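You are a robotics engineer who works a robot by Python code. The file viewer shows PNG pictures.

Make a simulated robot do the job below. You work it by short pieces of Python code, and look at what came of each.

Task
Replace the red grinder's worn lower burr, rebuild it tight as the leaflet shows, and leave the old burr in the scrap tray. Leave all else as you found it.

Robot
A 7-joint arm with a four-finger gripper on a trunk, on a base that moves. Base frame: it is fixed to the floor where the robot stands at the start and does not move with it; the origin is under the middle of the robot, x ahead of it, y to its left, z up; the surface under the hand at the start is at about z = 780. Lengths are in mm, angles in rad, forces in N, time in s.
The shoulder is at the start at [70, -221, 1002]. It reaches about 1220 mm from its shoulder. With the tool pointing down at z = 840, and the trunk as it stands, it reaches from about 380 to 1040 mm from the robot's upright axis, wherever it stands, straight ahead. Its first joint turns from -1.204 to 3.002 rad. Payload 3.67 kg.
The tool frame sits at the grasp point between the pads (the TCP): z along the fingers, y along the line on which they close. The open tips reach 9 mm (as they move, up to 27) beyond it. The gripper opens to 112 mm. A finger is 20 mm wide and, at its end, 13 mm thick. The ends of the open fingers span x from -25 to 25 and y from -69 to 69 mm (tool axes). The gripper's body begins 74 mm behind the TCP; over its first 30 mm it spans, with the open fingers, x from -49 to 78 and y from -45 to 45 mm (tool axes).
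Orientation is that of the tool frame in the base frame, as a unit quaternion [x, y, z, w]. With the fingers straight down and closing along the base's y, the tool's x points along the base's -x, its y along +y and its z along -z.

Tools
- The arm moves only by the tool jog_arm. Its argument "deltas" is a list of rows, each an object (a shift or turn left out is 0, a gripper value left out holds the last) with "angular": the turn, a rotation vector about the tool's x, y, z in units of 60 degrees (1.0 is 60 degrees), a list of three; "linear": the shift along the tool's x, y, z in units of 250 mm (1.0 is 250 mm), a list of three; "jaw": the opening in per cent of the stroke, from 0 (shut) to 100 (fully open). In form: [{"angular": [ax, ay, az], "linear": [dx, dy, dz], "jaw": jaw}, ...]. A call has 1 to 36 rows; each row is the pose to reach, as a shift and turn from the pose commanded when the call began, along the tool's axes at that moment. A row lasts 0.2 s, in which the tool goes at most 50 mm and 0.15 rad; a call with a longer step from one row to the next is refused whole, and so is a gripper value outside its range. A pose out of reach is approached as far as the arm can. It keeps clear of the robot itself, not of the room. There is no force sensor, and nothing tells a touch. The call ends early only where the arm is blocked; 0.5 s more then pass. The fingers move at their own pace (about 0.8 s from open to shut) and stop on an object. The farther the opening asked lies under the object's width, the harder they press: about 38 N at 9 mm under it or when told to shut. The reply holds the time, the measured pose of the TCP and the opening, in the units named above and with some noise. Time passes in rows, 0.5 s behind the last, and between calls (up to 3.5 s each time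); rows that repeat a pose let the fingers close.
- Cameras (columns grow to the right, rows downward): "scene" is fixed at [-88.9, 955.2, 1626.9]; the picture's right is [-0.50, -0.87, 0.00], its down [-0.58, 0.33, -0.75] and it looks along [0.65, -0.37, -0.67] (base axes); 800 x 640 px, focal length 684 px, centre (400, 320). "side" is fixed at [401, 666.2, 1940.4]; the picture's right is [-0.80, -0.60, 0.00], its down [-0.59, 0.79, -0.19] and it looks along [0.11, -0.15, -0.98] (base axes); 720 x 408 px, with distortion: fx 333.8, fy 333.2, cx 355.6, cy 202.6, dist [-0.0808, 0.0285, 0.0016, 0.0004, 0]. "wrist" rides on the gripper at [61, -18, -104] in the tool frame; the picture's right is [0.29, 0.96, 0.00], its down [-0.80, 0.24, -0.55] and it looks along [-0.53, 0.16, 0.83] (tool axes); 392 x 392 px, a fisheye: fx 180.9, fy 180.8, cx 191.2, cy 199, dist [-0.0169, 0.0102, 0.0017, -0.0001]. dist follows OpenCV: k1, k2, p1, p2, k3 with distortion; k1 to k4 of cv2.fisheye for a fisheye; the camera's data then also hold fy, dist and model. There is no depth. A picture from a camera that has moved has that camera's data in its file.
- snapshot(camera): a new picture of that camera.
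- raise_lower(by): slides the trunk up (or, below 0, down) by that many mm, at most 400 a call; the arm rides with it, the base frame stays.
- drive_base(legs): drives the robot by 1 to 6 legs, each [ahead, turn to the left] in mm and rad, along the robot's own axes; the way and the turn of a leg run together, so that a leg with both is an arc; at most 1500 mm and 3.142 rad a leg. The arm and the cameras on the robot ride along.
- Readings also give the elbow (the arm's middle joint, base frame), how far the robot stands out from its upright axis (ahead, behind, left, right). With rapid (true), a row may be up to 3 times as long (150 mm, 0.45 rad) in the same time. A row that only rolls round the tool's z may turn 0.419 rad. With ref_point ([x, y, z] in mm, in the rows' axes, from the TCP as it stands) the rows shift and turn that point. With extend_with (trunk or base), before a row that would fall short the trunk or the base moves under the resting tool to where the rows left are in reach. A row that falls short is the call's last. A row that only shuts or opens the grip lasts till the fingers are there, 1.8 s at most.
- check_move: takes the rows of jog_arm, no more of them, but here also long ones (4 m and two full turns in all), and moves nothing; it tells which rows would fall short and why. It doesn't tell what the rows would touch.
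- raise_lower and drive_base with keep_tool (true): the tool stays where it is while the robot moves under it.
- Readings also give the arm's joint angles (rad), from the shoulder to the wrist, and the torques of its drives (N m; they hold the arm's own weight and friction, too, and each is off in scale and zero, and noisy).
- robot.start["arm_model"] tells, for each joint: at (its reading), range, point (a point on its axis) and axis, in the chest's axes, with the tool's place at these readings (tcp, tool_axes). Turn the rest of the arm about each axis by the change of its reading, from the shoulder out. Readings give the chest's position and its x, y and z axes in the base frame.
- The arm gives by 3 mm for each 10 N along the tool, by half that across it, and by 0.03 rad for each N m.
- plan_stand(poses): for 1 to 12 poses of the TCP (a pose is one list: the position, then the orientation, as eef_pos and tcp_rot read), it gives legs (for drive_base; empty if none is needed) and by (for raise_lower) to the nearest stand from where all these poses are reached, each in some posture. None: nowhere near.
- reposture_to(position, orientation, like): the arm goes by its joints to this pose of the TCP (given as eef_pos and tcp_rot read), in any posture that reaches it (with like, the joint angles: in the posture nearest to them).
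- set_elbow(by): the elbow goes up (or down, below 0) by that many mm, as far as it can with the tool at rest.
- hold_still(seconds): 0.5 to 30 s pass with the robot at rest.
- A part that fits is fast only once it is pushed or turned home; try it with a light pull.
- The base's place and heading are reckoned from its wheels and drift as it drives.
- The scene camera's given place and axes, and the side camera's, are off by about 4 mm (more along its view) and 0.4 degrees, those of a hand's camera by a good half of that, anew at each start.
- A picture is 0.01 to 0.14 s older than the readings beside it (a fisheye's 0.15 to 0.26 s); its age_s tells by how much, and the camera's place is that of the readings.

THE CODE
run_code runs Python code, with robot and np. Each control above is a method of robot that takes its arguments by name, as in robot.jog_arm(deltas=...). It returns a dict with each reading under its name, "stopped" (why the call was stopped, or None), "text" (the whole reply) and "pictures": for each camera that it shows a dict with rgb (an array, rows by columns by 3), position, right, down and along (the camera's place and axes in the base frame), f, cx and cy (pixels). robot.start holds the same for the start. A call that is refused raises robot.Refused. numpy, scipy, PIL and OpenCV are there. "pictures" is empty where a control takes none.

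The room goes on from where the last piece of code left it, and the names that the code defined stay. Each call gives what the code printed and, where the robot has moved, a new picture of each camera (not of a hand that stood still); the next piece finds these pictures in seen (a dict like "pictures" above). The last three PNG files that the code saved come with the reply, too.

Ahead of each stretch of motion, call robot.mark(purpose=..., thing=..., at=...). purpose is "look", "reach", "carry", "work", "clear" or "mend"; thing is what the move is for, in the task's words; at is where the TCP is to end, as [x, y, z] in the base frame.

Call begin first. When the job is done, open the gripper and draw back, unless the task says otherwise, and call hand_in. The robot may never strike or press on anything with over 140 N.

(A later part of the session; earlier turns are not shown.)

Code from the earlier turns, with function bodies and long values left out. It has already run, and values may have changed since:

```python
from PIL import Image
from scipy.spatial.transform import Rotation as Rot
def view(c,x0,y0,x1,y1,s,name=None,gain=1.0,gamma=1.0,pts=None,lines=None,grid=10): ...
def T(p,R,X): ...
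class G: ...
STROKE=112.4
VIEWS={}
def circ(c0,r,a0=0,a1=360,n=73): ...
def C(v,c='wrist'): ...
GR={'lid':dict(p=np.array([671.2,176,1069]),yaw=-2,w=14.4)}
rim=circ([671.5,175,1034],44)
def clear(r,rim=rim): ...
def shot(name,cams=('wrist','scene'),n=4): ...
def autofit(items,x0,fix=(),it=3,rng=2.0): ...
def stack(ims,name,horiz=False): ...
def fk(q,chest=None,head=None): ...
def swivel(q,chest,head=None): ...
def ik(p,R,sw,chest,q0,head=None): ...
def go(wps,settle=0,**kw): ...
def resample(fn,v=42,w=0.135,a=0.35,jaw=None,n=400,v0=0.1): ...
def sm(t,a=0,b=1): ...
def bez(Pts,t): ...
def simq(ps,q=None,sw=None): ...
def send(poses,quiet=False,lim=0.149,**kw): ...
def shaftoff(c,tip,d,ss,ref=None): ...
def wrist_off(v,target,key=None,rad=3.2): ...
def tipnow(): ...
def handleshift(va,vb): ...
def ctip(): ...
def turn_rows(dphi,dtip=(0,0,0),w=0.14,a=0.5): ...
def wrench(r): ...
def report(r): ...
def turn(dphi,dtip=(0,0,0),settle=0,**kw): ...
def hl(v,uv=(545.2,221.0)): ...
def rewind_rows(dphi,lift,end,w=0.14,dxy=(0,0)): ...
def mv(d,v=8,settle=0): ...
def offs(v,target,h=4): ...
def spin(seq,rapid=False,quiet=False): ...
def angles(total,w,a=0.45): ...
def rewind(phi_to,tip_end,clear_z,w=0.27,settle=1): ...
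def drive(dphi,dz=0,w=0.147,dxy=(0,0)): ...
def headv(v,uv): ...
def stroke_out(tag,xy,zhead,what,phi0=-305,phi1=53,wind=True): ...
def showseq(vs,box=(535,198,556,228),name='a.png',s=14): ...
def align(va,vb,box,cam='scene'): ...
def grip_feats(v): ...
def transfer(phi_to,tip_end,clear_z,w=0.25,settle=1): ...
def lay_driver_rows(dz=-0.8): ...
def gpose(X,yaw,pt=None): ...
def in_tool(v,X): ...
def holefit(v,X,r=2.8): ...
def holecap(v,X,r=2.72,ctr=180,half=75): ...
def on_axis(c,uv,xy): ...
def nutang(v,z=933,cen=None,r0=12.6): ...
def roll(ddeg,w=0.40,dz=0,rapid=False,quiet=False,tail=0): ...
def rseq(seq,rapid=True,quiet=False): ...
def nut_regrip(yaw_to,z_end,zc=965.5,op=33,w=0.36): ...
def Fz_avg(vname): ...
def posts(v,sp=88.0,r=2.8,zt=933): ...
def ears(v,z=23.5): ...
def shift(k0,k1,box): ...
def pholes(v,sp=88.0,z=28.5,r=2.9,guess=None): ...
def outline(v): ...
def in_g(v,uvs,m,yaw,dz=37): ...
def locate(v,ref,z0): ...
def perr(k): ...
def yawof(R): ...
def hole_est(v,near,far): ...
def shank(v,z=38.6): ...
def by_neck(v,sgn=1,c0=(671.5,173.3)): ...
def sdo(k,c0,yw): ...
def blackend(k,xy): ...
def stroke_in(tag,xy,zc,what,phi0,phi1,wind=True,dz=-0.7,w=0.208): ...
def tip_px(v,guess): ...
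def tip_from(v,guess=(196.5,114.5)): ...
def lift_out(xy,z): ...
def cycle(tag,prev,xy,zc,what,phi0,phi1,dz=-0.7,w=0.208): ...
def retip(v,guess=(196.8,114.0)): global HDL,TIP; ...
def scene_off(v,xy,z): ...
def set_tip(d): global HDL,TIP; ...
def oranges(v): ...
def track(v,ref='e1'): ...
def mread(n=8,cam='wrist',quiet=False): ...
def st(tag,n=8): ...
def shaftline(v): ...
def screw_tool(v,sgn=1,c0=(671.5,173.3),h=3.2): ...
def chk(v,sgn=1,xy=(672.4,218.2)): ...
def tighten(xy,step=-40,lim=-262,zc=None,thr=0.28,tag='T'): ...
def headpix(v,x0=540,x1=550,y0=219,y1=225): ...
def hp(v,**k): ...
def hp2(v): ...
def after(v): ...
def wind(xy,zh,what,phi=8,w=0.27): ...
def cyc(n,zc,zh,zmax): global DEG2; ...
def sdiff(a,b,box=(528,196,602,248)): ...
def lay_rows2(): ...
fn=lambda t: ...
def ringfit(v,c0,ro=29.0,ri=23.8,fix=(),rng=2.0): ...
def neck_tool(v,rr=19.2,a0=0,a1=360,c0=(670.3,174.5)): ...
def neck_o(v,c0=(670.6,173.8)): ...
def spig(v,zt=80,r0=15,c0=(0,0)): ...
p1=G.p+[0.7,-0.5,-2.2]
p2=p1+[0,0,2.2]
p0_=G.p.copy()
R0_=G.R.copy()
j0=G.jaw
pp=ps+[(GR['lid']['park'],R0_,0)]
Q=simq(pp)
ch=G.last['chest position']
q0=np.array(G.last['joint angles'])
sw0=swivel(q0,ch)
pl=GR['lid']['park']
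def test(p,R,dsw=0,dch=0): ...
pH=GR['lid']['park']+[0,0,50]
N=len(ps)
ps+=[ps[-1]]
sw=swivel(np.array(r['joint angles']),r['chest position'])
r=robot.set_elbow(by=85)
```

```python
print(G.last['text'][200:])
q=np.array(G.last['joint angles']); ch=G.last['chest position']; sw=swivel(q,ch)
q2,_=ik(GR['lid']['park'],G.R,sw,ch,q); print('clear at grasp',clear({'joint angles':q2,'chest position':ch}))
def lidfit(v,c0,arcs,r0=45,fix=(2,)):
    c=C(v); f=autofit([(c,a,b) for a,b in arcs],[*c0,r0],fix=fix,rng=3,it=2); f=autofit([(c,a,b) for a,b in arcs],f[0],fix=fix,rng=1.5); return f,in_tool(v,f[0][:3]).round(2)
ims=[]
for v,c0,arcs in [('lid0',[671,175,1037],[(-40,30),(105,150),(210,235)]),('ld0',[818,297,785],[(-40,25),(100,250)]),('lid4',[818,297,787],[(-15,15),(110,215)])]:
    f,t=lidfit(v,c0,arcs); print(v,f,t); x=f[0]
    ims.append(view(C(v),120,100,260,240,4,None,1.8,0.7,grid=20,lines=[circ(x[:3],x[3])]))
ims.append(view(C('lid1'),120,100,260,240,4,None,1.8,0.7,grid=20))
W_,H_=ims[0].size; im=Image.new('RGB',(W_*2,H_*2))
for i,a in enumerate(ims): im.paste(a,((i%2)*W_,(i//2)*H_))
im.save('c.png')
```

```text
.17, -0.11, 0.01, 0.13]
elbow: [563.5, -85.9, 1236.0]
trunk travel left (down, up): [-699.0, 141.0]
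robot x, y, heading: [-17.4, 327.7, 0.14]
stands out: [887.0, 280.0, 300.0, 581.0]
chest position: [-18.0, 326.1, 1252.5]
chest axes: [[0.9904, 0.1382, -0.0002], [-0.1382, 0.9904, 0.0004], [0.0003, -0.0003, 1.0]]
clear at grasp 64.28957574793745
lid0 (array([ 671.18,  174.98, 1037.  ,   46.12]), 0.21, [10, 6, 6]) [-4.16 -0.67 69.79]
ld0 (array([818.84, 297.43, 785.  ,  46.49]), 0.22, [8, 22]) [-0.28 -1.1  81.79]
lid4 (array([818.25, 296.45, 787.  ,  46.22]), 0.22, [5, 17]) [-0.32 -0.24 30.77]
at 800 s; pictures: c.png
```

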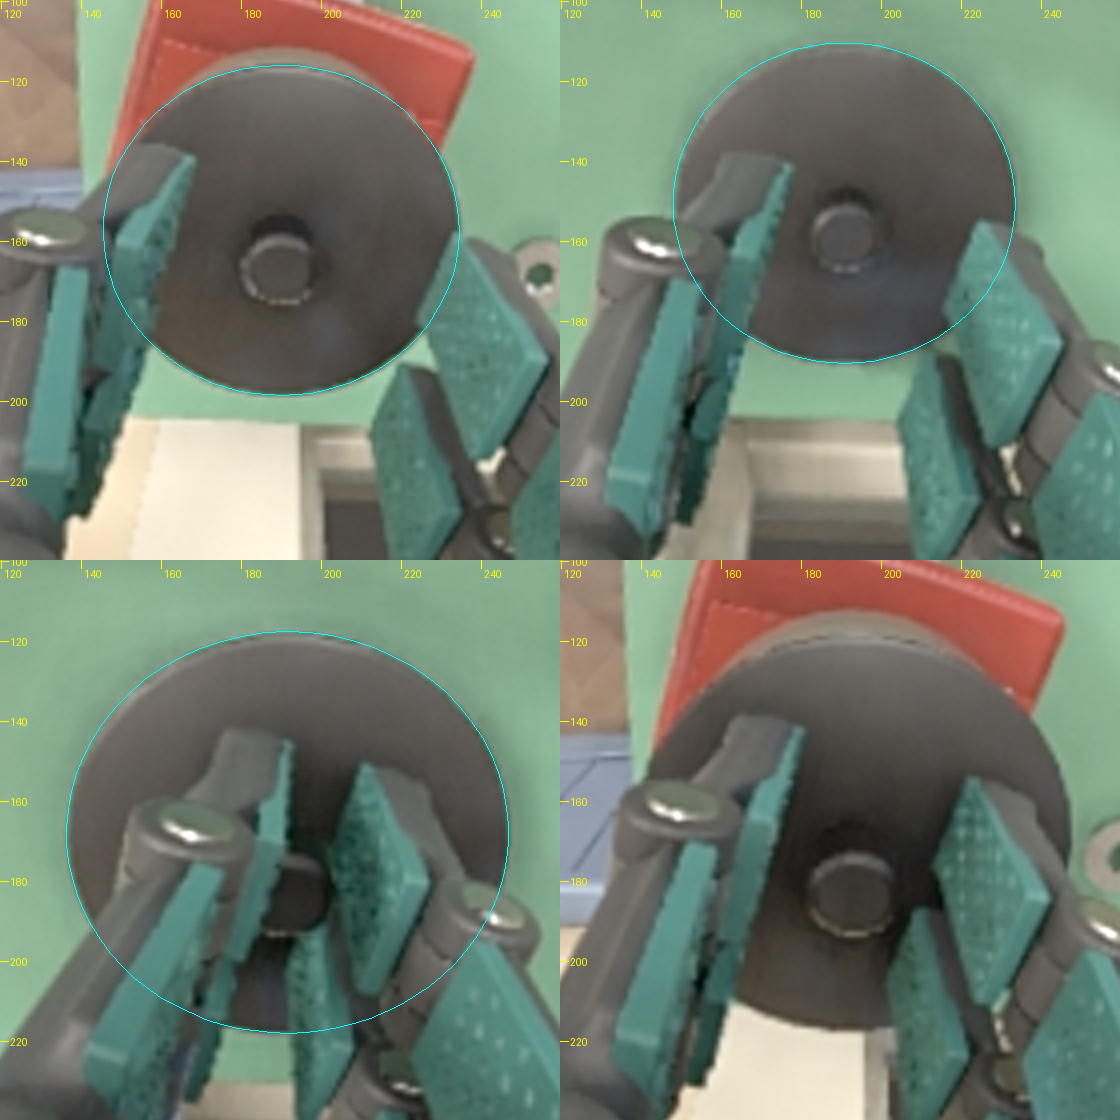

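```python
pg=np.array([818.0,295.9,816.2])
robot.mark(purpose='reach',thing='lid',at=pg.tolist())
r=go([(pg+[0,0,20],None,34),(pg,None,30,7)],v=14); print('clear',clear(r))
if wrench(r)[2]<4:
    r=send([(pg,G.R,4/STROKE*100)]*2)
shot('ld1',n=5)
print(lidfit('ld1',[818,297,785],[(-15,15),(110,215)]))
stack([view(C(k),120,100,260,240,5,None,1.8,0.7,grid=20) for k in ['lid4','ld1']],'c.png',True)
```

```text
t 802.0  cmd [818.  295.9 791.2] meas [817.42 297.1  791.6 ] rot [ 2. -0. -1.] w 30.3 F [-0.1  0.1  0.1] Mz -0.1 
      q [1.504, 0.583, 1.246, 1.484, 1.545, 1.204, -2.051] elbow [566.0, -76.3, 1208.6] 1252.5
clear 66.26803084191002
t 802.7  cmd [818.  295.9 791.2] meas [818.32 296.65 791.4 ] rot [ 4. -0. -1.] w 14.2 F [ 0.2 -0.4  0.2] Mz 0.07 
      q [1.504, 0.581, 1.246, 1.482, 1.546, 1.204, -2.053] elbow [564.2, -74.8, 1210.4] 1252.5
((array([818.92, 296.69, 785.  ,  46.28]), 0.22, [5, 17]), array([-0.38, -0.19, 30.64]))
at 803 s; pictures: scene, wrist, side, c.png
```

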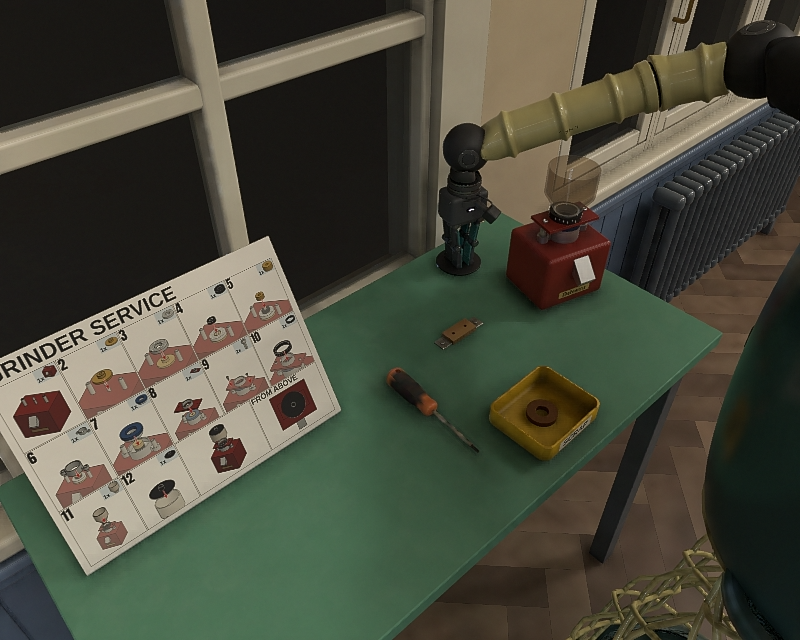

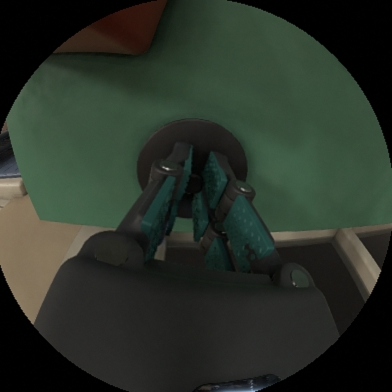

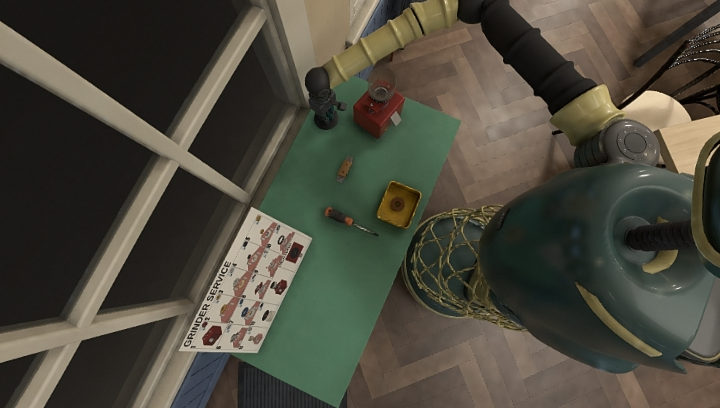

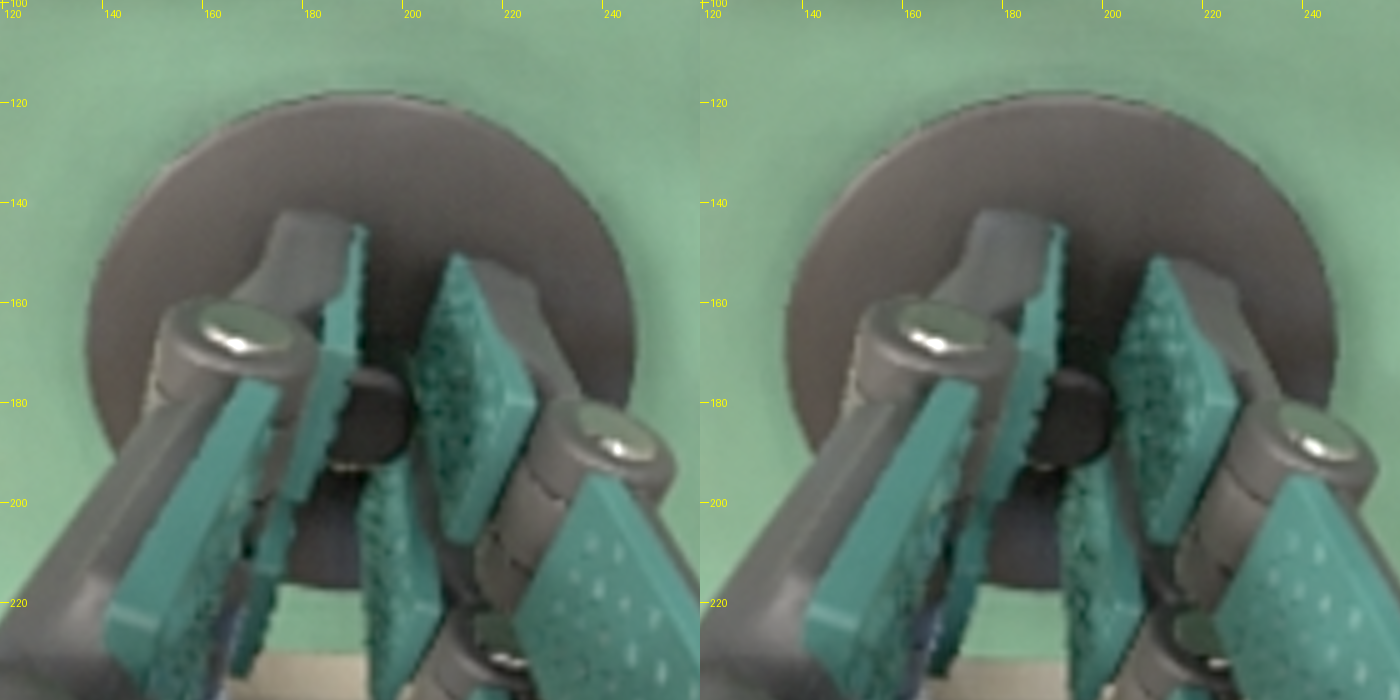

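```python
pH=np.array([670.0,173.8,1077.0]); p0_=G.p.copy(); R0_=G.R.copy()
ps=resample(lambda t:(bez([p0_,p0_+[0,0,250],[800,280,1200],[670,173.8,1150],pH],t),R0_),a=0.3); ps+=[ps[-1]]*2
for p,R,j in ps: print(p.round(0),round(np.hypot(p[0]-670,p[1]-174)),end='; ')
ok=all(p[2]>1090 or np.hypot(p[0]-670,p[1]-174)>115 or np.hypot(p[0]-670,p[1]-174)<6 for p,R,j in ps); print(ok)
if ok:
    robot.mark(purpose='carry',thing='lid onto the hopper',at=[670,173.8,1068.6])
    r=send(ps)
    shot('ld2',n=6,cams=('wrist','scene','side'))
    stack([view(C(k),110,85,280,240,5,None,1.6,0.7,grid=20) for k in ['lid2','ld2']],'c.png',True)
    stack([view(C(k,'scene'),535,130,615,210,9,None,1.4,0.7,grid=10) for k in ['lid1','ld2']],'d.png',True)
```

```text
[818. 296. 826.] 192; [818. 296. 847.] 192; [817. 295. 878.] 191; [816. 294. 918.] 189; [814. 292. 957.] 186; [810. 289. 997.] 181; [ 804.  284. 1035.] 173; [ 794.  276. 1073.] 160; [ 778.  262. 1106.] 140; [ 754.  243. 1131.] 109; [ 725.  218. 1138.] 70; [ 696.  195. 1126.] 33; [ 677.  180. 1105.] 9; [ 671.  174. 1086.] 1; [ 670.  174. 1077.] 0; [ 670.  174. 1077.] 0; [ 670.  174. 1077.] 0; True
t 806.2  cmd [ 670.   173.8 1052. ] meas [ 670.05  172.47 1051.5 ] rot [ 4. -0. -1.] w 14.2 F [ 0.4  0.5 -1.9] Mz 0.04 
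      q [1.834, 0.986, 1.339, 2.026, 1.696, 1.496, -1.948] elbow [444.1, -251.6, 1331.6] 1254.0
at 806 s; pictures: scene, wrist, side, c.png, d.png
```

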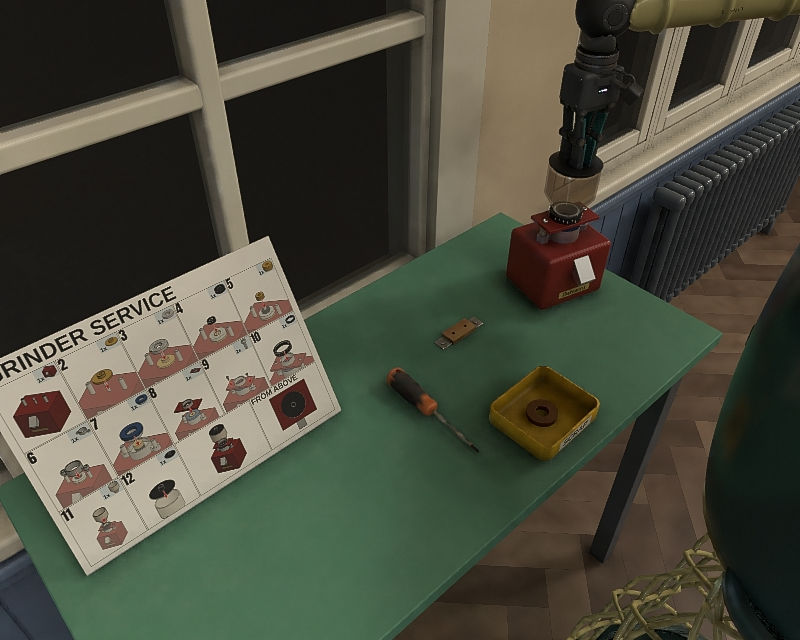

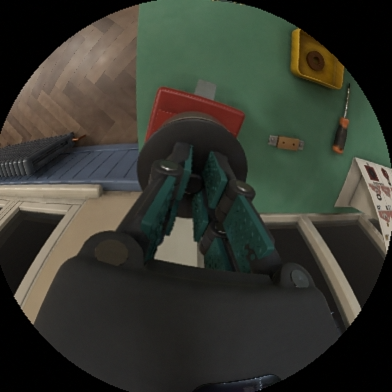

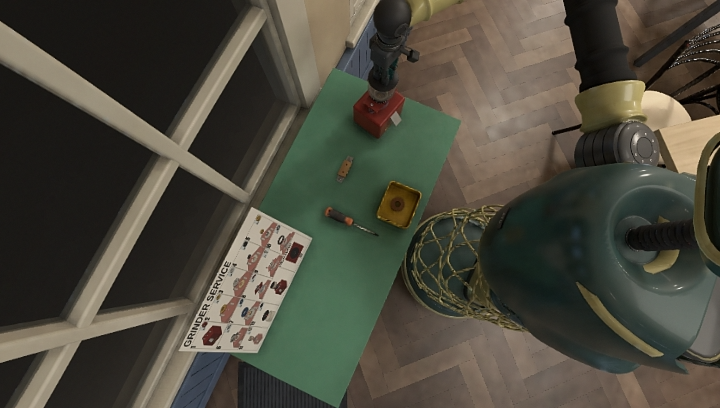

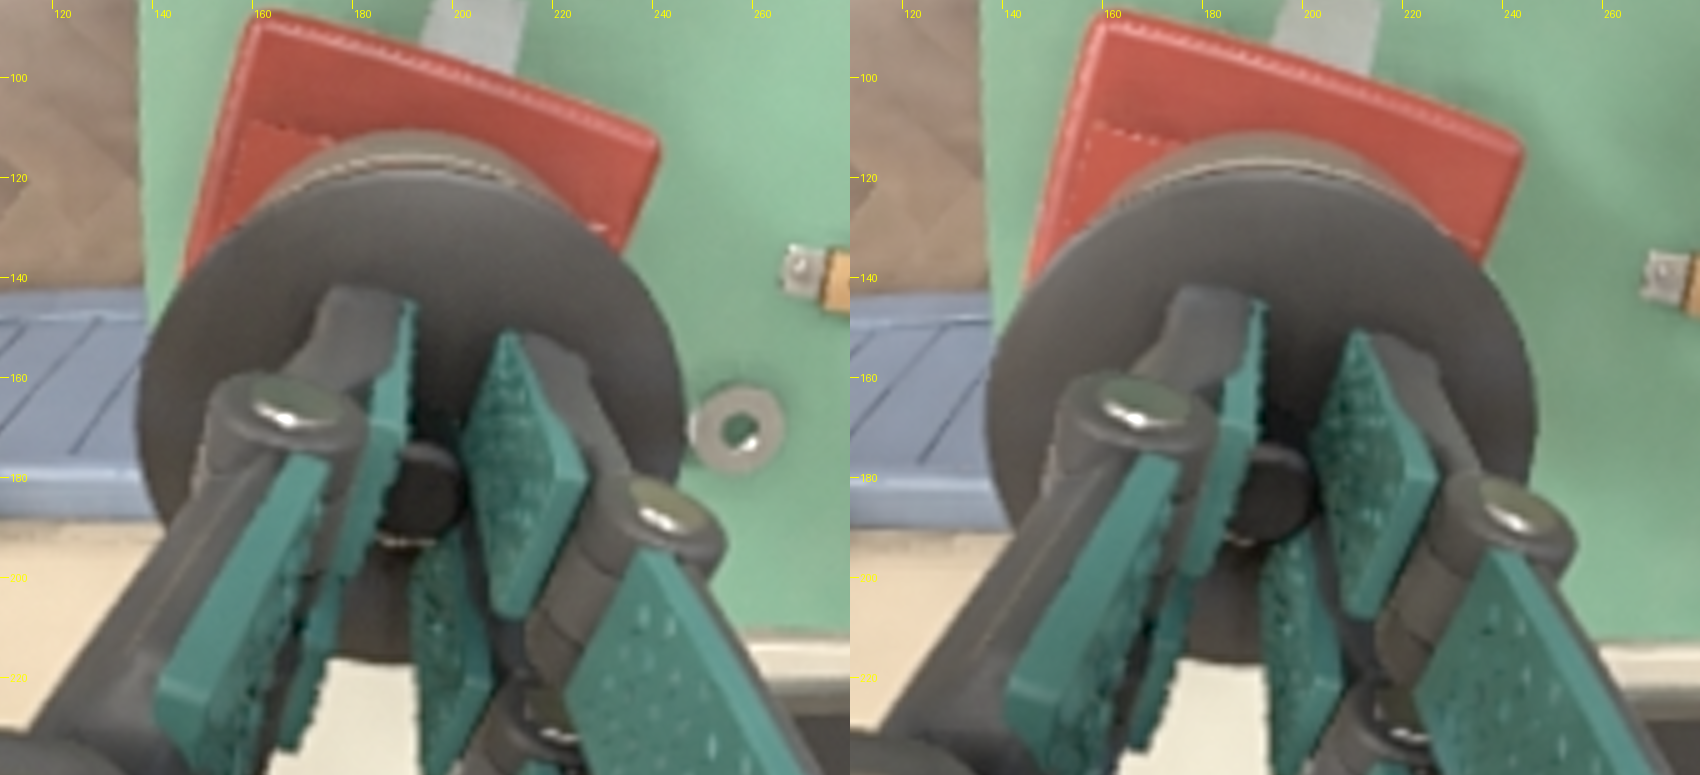

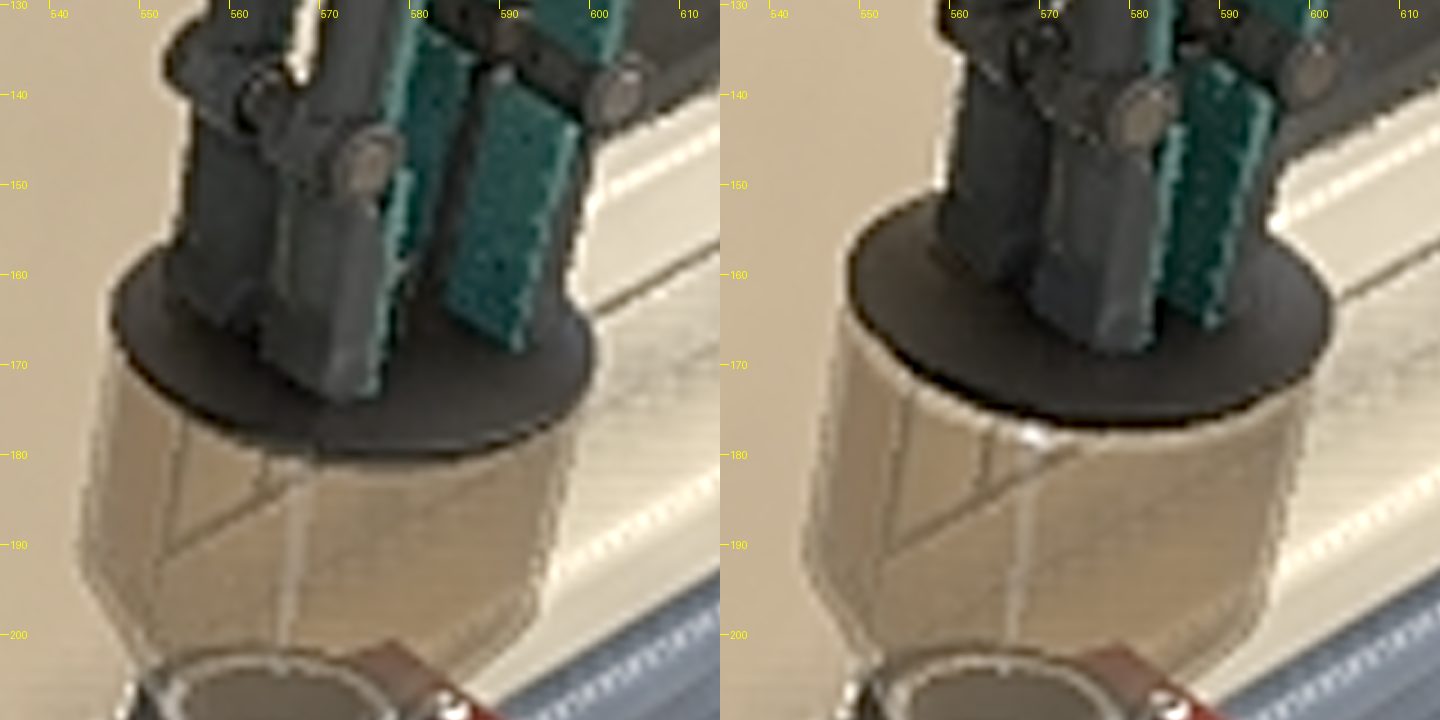

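```python
def sfit(v,c0,r,arcs,cam='scene',rng=1.5):
    c=C(v,cam); f=autofit([(c,a,b) for a,b in arcs],[*c0,r],fix=(2,3),rng=2.5,it=2); return autofit([(c,a,b) for a,b in arcs],f[0],fix=(2,3),rng=rng)
print('hopper rim, scene')
for v in ('hop0','ld0','ld1'): print(v,sfit(v,[670.5,174.5,1034],45.5,[(-130,20),(100,200)]))
print('lid, scene')
for v,z in (('lid0',1035.5),('lid1',1035.5),('lid2',1060.5),('ld2',1043.5)): print(v,sfit(v,[670.5,174.5,z],46,[(20,250)]))
print('hopper crescent, wrist')
for v in ('hop0','lid0','lid1','lid2','ld2'):
    f=sfit(v,[670.5,174.5,985],45.3,[(140,200)],'wrist'); print(v,f,in_tool(v,f[0][:3]).round(2))
for v in ('lid2','ld2'):
    V=VIEWS[v]; X=T(V['pt'],V['Rt'],np.array([-0.3,-0.2,30.7])); f=sfit(v,X,46.2,[(-15,15),(85,135),(200,250)],'wrist'); print(v,f,in_tool(v,f[0][:3]).round(2))
f=sfit('ld2',[670.5,174.5,985],45.3,[(140,200)],'wrist')[0]
view(C('ld2'),140,95,250,160,10,'c.png',1.6,0.7,grid=20,lines=[circ(f[:3],f[3])])
```

```text
hopper rim, scene
hop0 (array([ 678.07,  170.82, 1034.  ,   45.5 ]), 0.61, [21, 15])
ld0 (array([ 675.76,  170.63, 1034.  ,   45.5 ]), 0.71, [25, 15])
ld1 (array([ 676.22,  170.44, 1034.  ,   45.5 ]), 0.7, [23, 15])
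lid, scene
lid0 (array([ 672.85,  173.72, 1035.5 ,   46.  ]), 0.47, [38])
lid1 (array([ 672.77,  173.73, 1035.5 ,   46.  ]), 0.45, [38])
lid2 (array([ 669.92,  175.41, 1060.5 ,   46.  ]), 0.59, [38])
ld2 (array([ 671.52,  172.73, 1043.5 ,   46.  ]), 0.53, [38])
hopper crescent, wrist
hop0 (array([670.35, 175.97, 985.  ,  45.3 ]), 0.28, [10]) [ 0.08  0.88 77.31]
lid0 (array([671.07, 174.99, 985.  ,  45.3 ]), 0.41, [10]) [ -4.16  -0.8  121.79]
lid1 (array([671.3 , 175.24, 985.  ,  45.3 ]), 0.42, [10]) [-0.1   0.95 83.74]
lid2 (array([671.69, 174.63, 985.  ,  45.3 ]), 0.18, [10]) [ -0.72   0.23 108.57]
ld2 (array([670.65, 172.25, 985.  ,  45.3 ]), 0.38, [10]) [-0.26 -0.66 91.86]
lid2 (array([ 670.7 ,  173.76, 1062.87,   46.2 ]), 0.56, [5, 6, 8]) [ 0.38 -0.56 30.7 ]
ld2 (array([ 670.82,  172.69, 1046.16,   46.2 ]), 0.24, [4, 6, 8]) [-0.39  0.01 30.7 ]
at 806 s; pictures: c.png
```

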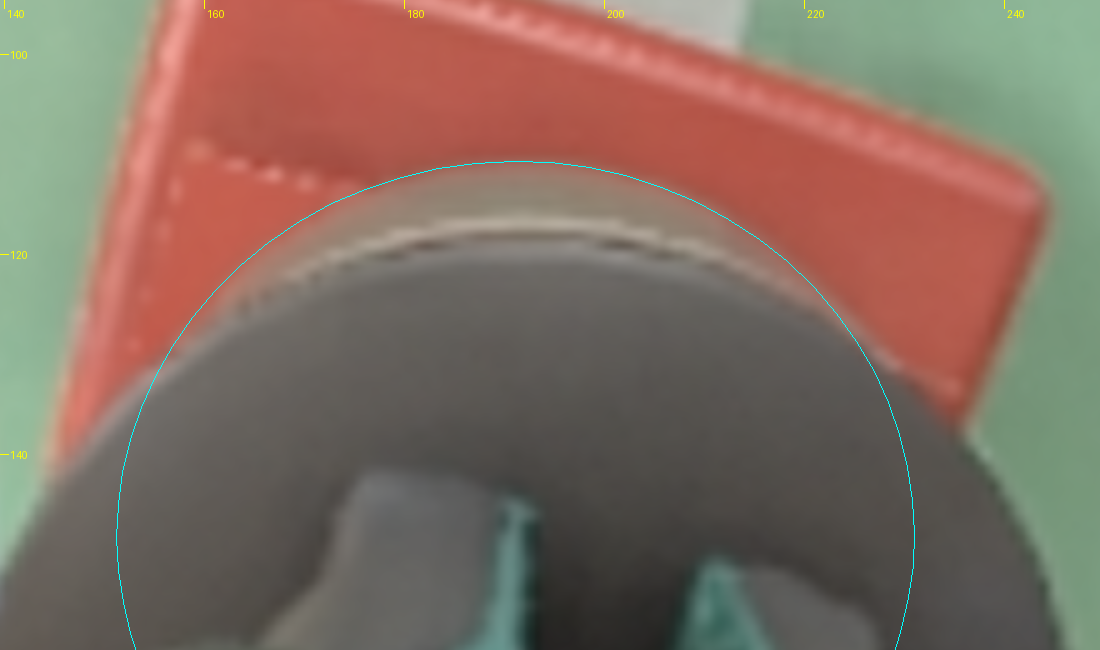

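```python
xy=G.p[:2]+[0.3,-0.4]
r=send([(np.r_[xy,z],G.R,G.jaw) for z in (1075.5,1073,1070.5,1068.6,1067.3)])
shot('ld3',n=6); print(VIEWS['ld3']['pt'],VIEWS['lid1']['pt'])
print(sfit('ld3',[670.5,174.5,1035.5],46,[(20,250)]))
stack([view(C(k,'scene'),535,130,615,210,9,None,1.4,0.7,grid=10) for k in ['lid1','ld3']],'d.png',True)
```

```text
t 807.4  cmd [ 670.3  173.4 1042.3] meas [ 671.1   173.07 1043.1 ] rot [ 4.  2. -1.] w 14.2 F [-0.4 -0.3  0.1] Mz 0.05 
      q [1.826, 0.986, 1.332, 2.025, 1.688, 1.485, -1.95] elbow [443.0, -248.1, 1327.8] 1254.0
[ 670.84  173.13 1068.12] [ 671.28  174.16 1068.74]
(array([ 672.74,  172.  , 1035.5 ,   46.  ]), 0.46, [38])
at 807 s; pictures: scene, wrist, side, d.png
```

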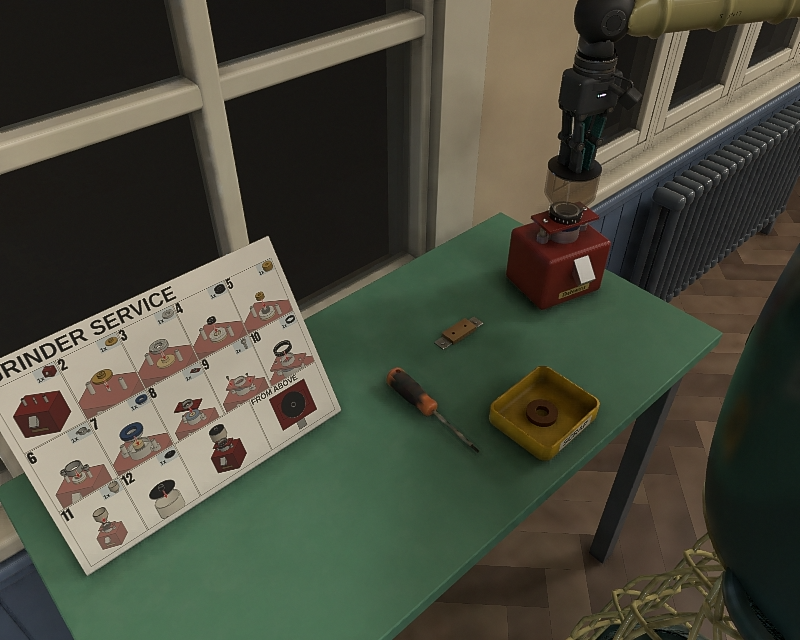

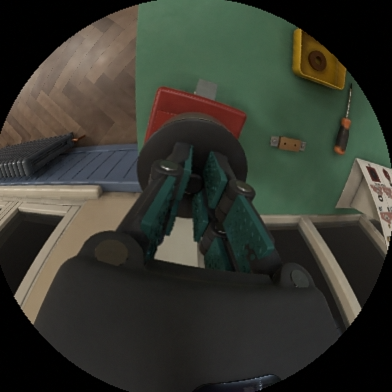

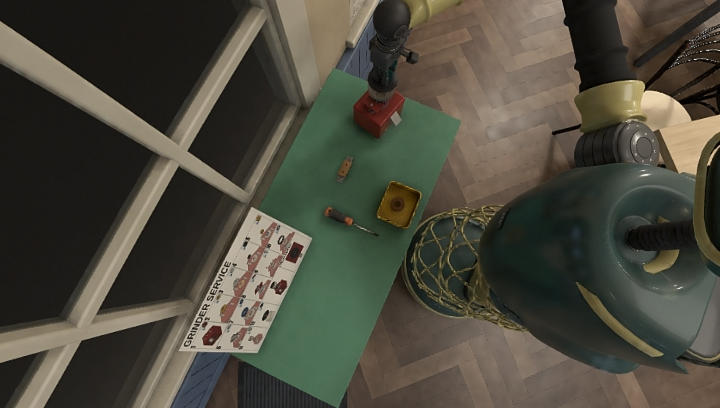

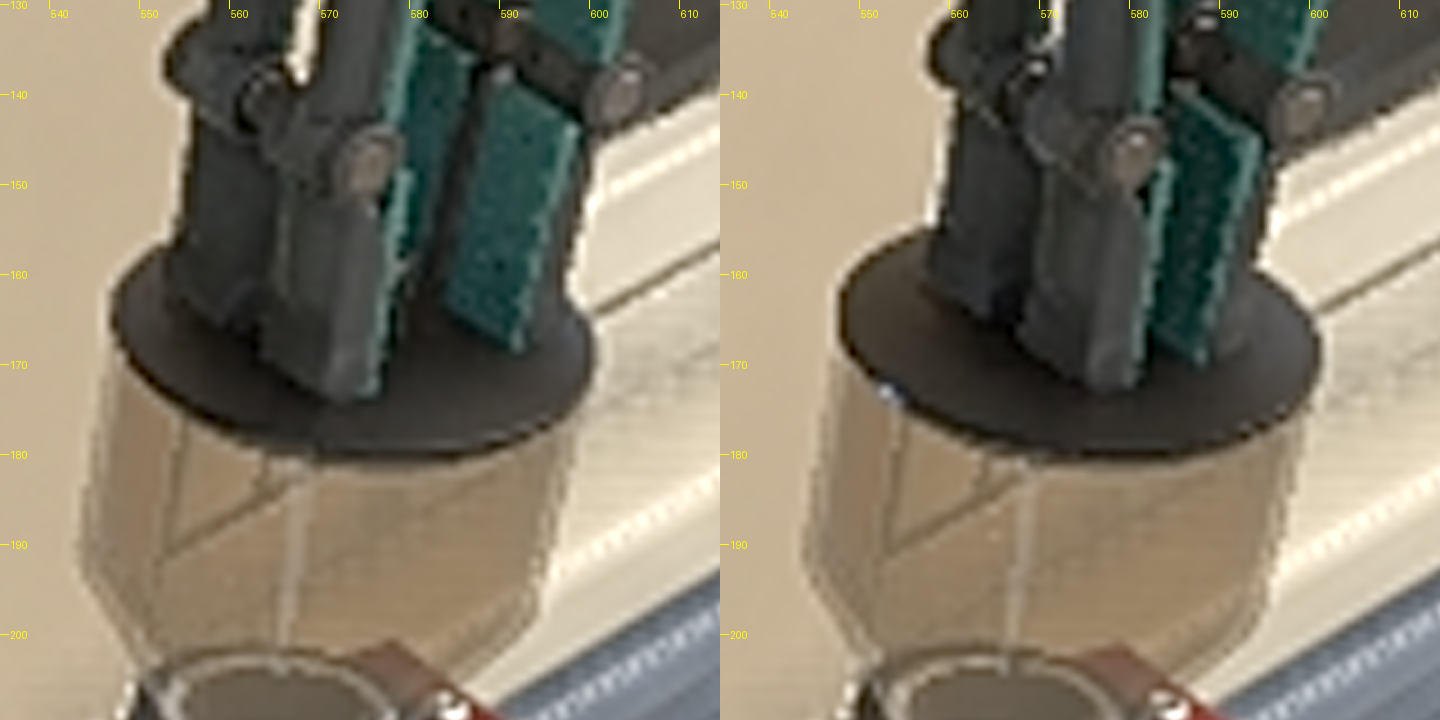

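```python
p1=G.p+[0,0,-1.6]; p2=p1+[0,0,2.2]
robot.mark(purpose='work',thing='press the lid home',at=p1.tolist())
r=send([(p1,G.R,G.jaw)]*2)
pE=np.array([560,150,1170.])
robot.mark(purpose='clear',thing='let go of the lid and draw back',at=pE.tolist())
R0_=G.R.copy()
ps=[(p2,R0_,16/STROKE*100),(p2,R0_,28/STROKE*100),(p2+[0,0,2],R0_,40/STROKE*100)]
pb=resample(lambda t:(bez([p2+[0,0,2],p2+[0,0,90],[630,165,1170],pE],t),R0_),a=0.3); N=len(pb)
ps+=[(p,R,(40+(100-40)*sm((i+1)/N,0,0.9))/STROKE*100) for i,(p,R,j) in enumerate(pb)]
r=send(ps+[ps[-1]])
shot('fin',n=8,cams=('wrist','scene','side'))
ks=list(VIEWS.keys()); print(ks[:6])
S0=robot.start['pictures']['scene']
stack([view(S0,495,130,625,320,5,None,1.4,0.7,grid=20),view(C('fin','scene'),495,130,625,320,5,None,1.4,0.7,grid=20)],'c.png',True)
A=np.asarray(S0['rgb'],float); B=np.asarray(VIEWS['fin']['scene']['rgb'],float)
Image.fromarray(np.clip(128+2.5*(B*A.mean()/B.mean()-A),0,255).astype(np.uint8)).resize((1400,1120),Image.BICUBIC).save('d.png')
Image.fromarray(np.asarray(S0['rgb'],np.uint8)).save('e.png')
```

```text
t 807.9  cmd [ 670.3  173.4 1040.7] meas [ 670.7   173.17 1043.1 ] rot [ 4. -2. -1.] w 14.2 F [ 1.8 -0.2  4.7] Mz 0.06 
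      q [1.826, 0.986, 1.332, 2.026, 1.684, 1.484, -1.948] elbow [445.4, -249.7, 1325.4] 1254.1
t 810.5  cmd [ 560.  150. 1145.] meas [ 560.25  149.91 1145.5 ] rot [ 2. -6.  1.] w 99.0 F [ 0.1  0.2 -0.2] Mz -0.01 
      q [1.993, 1.115, 1.415, 2.251, 1.85, 1.627, -1.836] elbow [382.9, -296.1, 1355.9] 1252.8
['start', 'lid0', 'lid1', 'lid2', 'lid3', 'lid4']
at 811 s; pictures: scene, wrist, side, c.png, d.png, e.png
```

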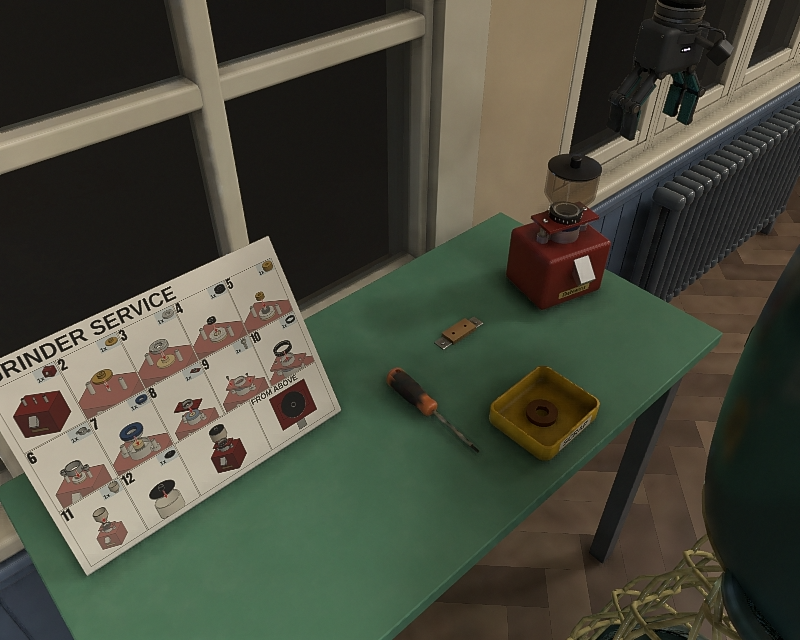

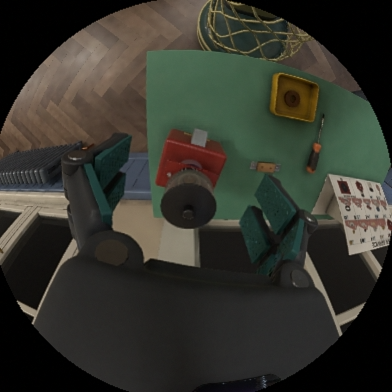

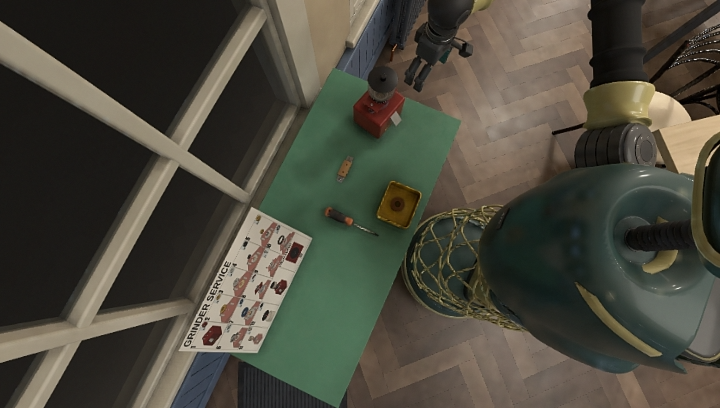

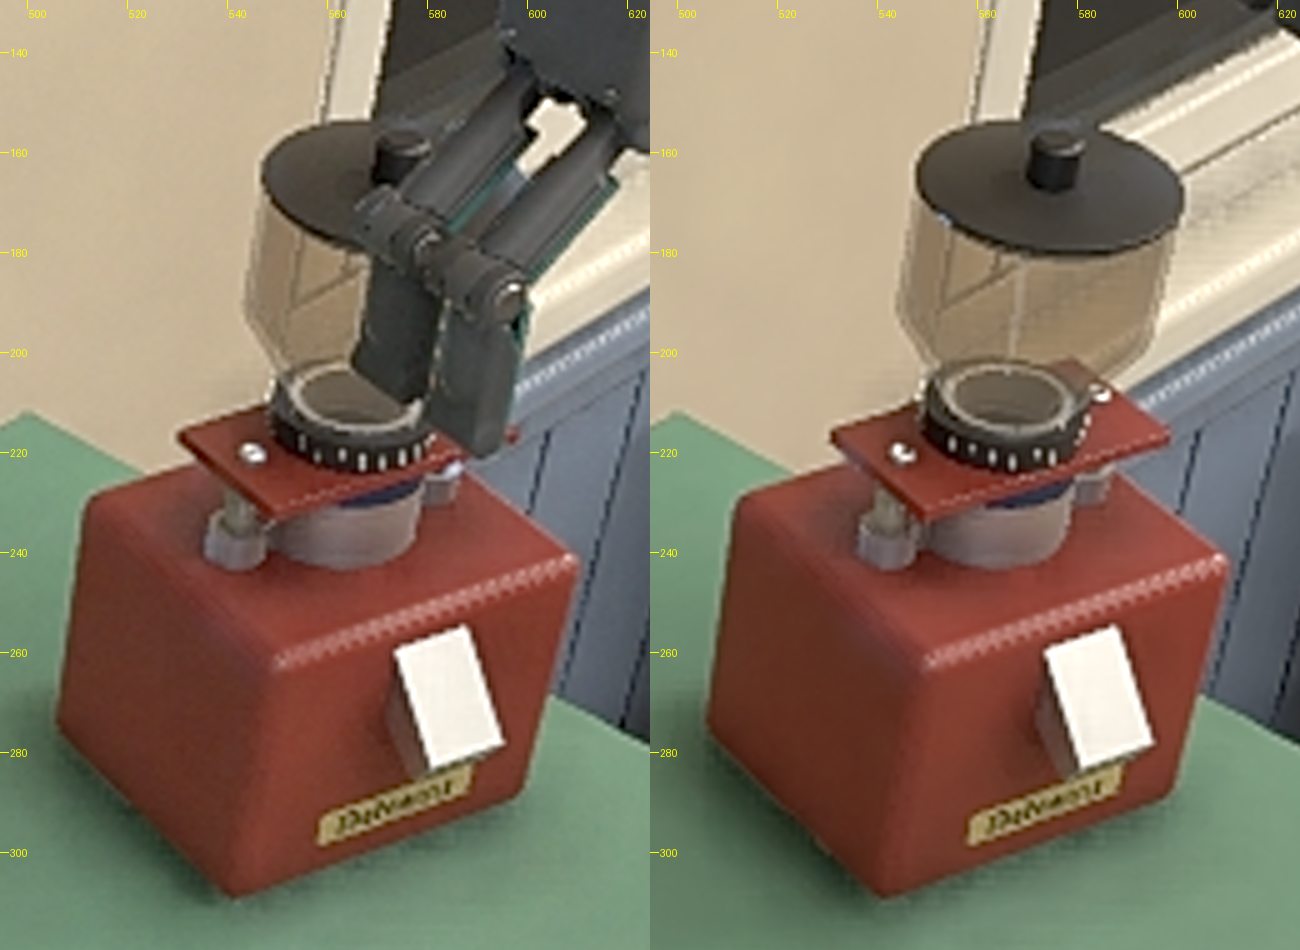

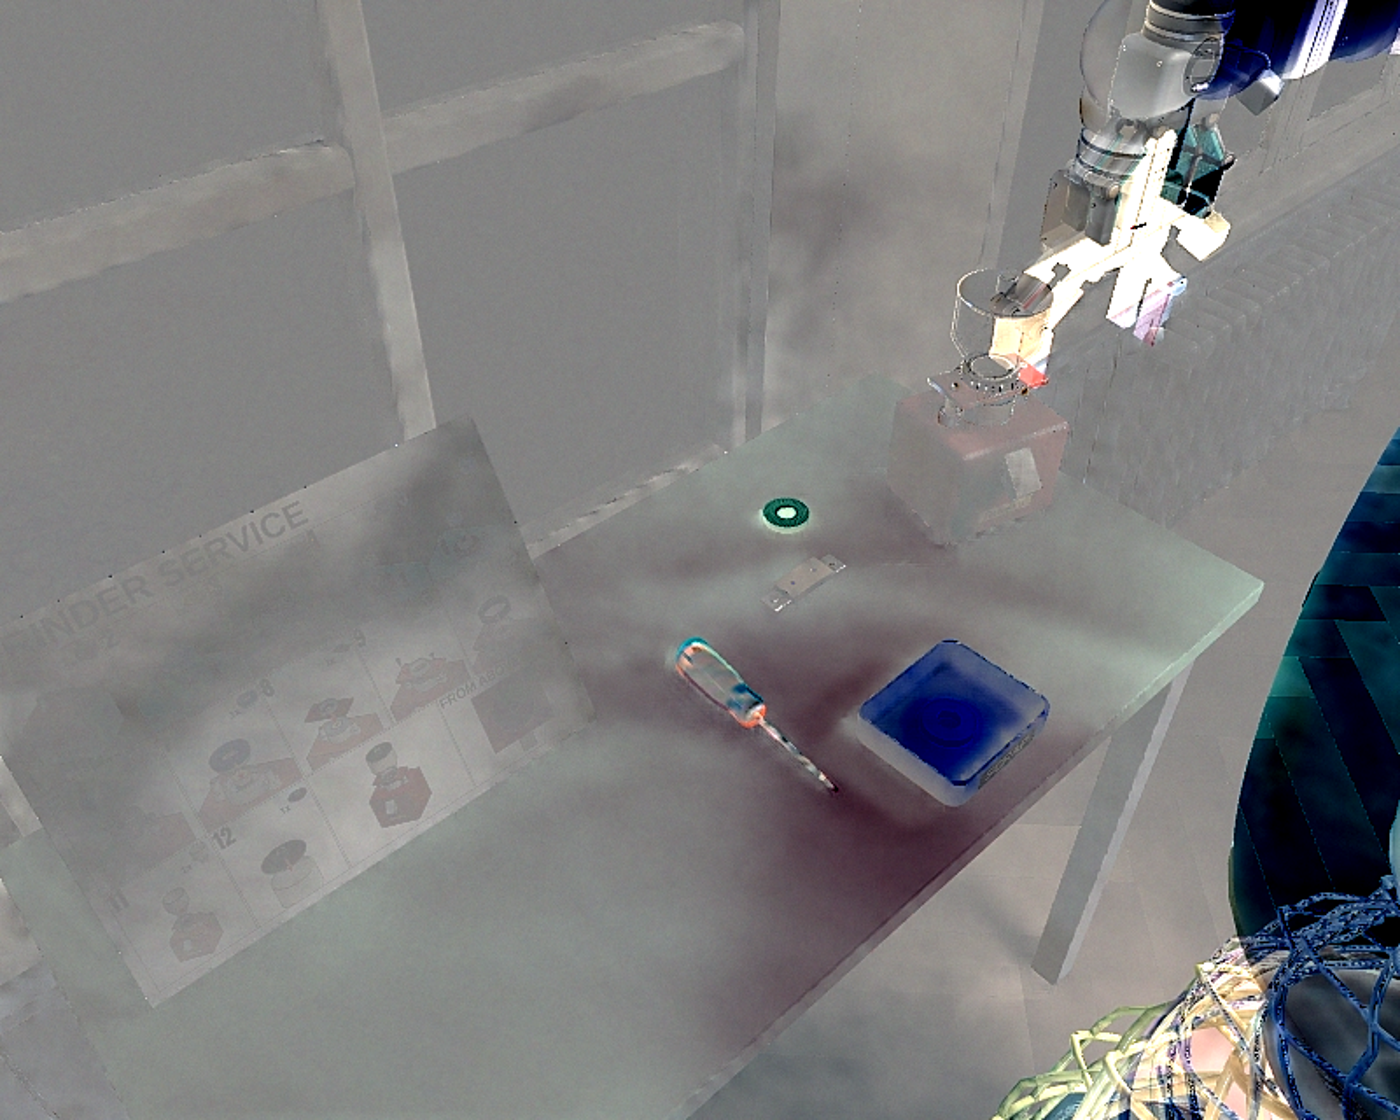

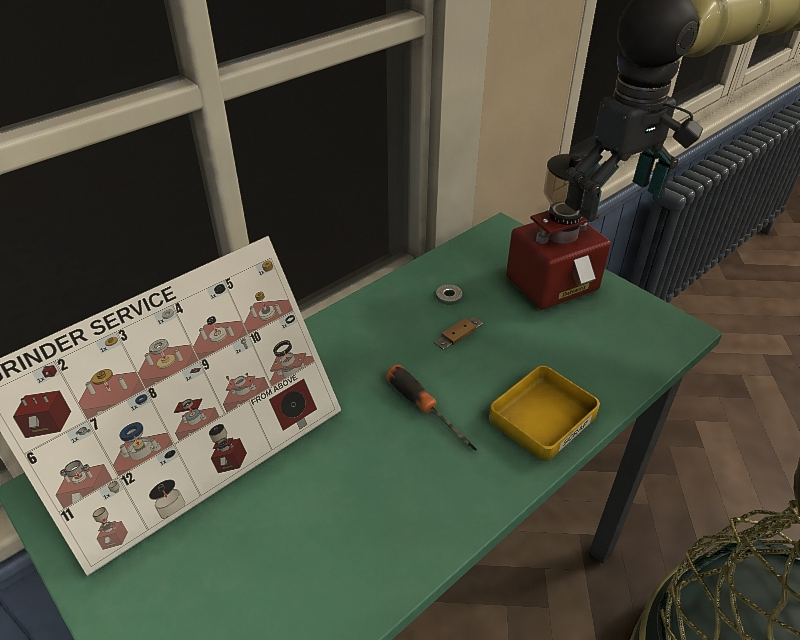

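Request:
hand_in()

```text
Handed in.
```

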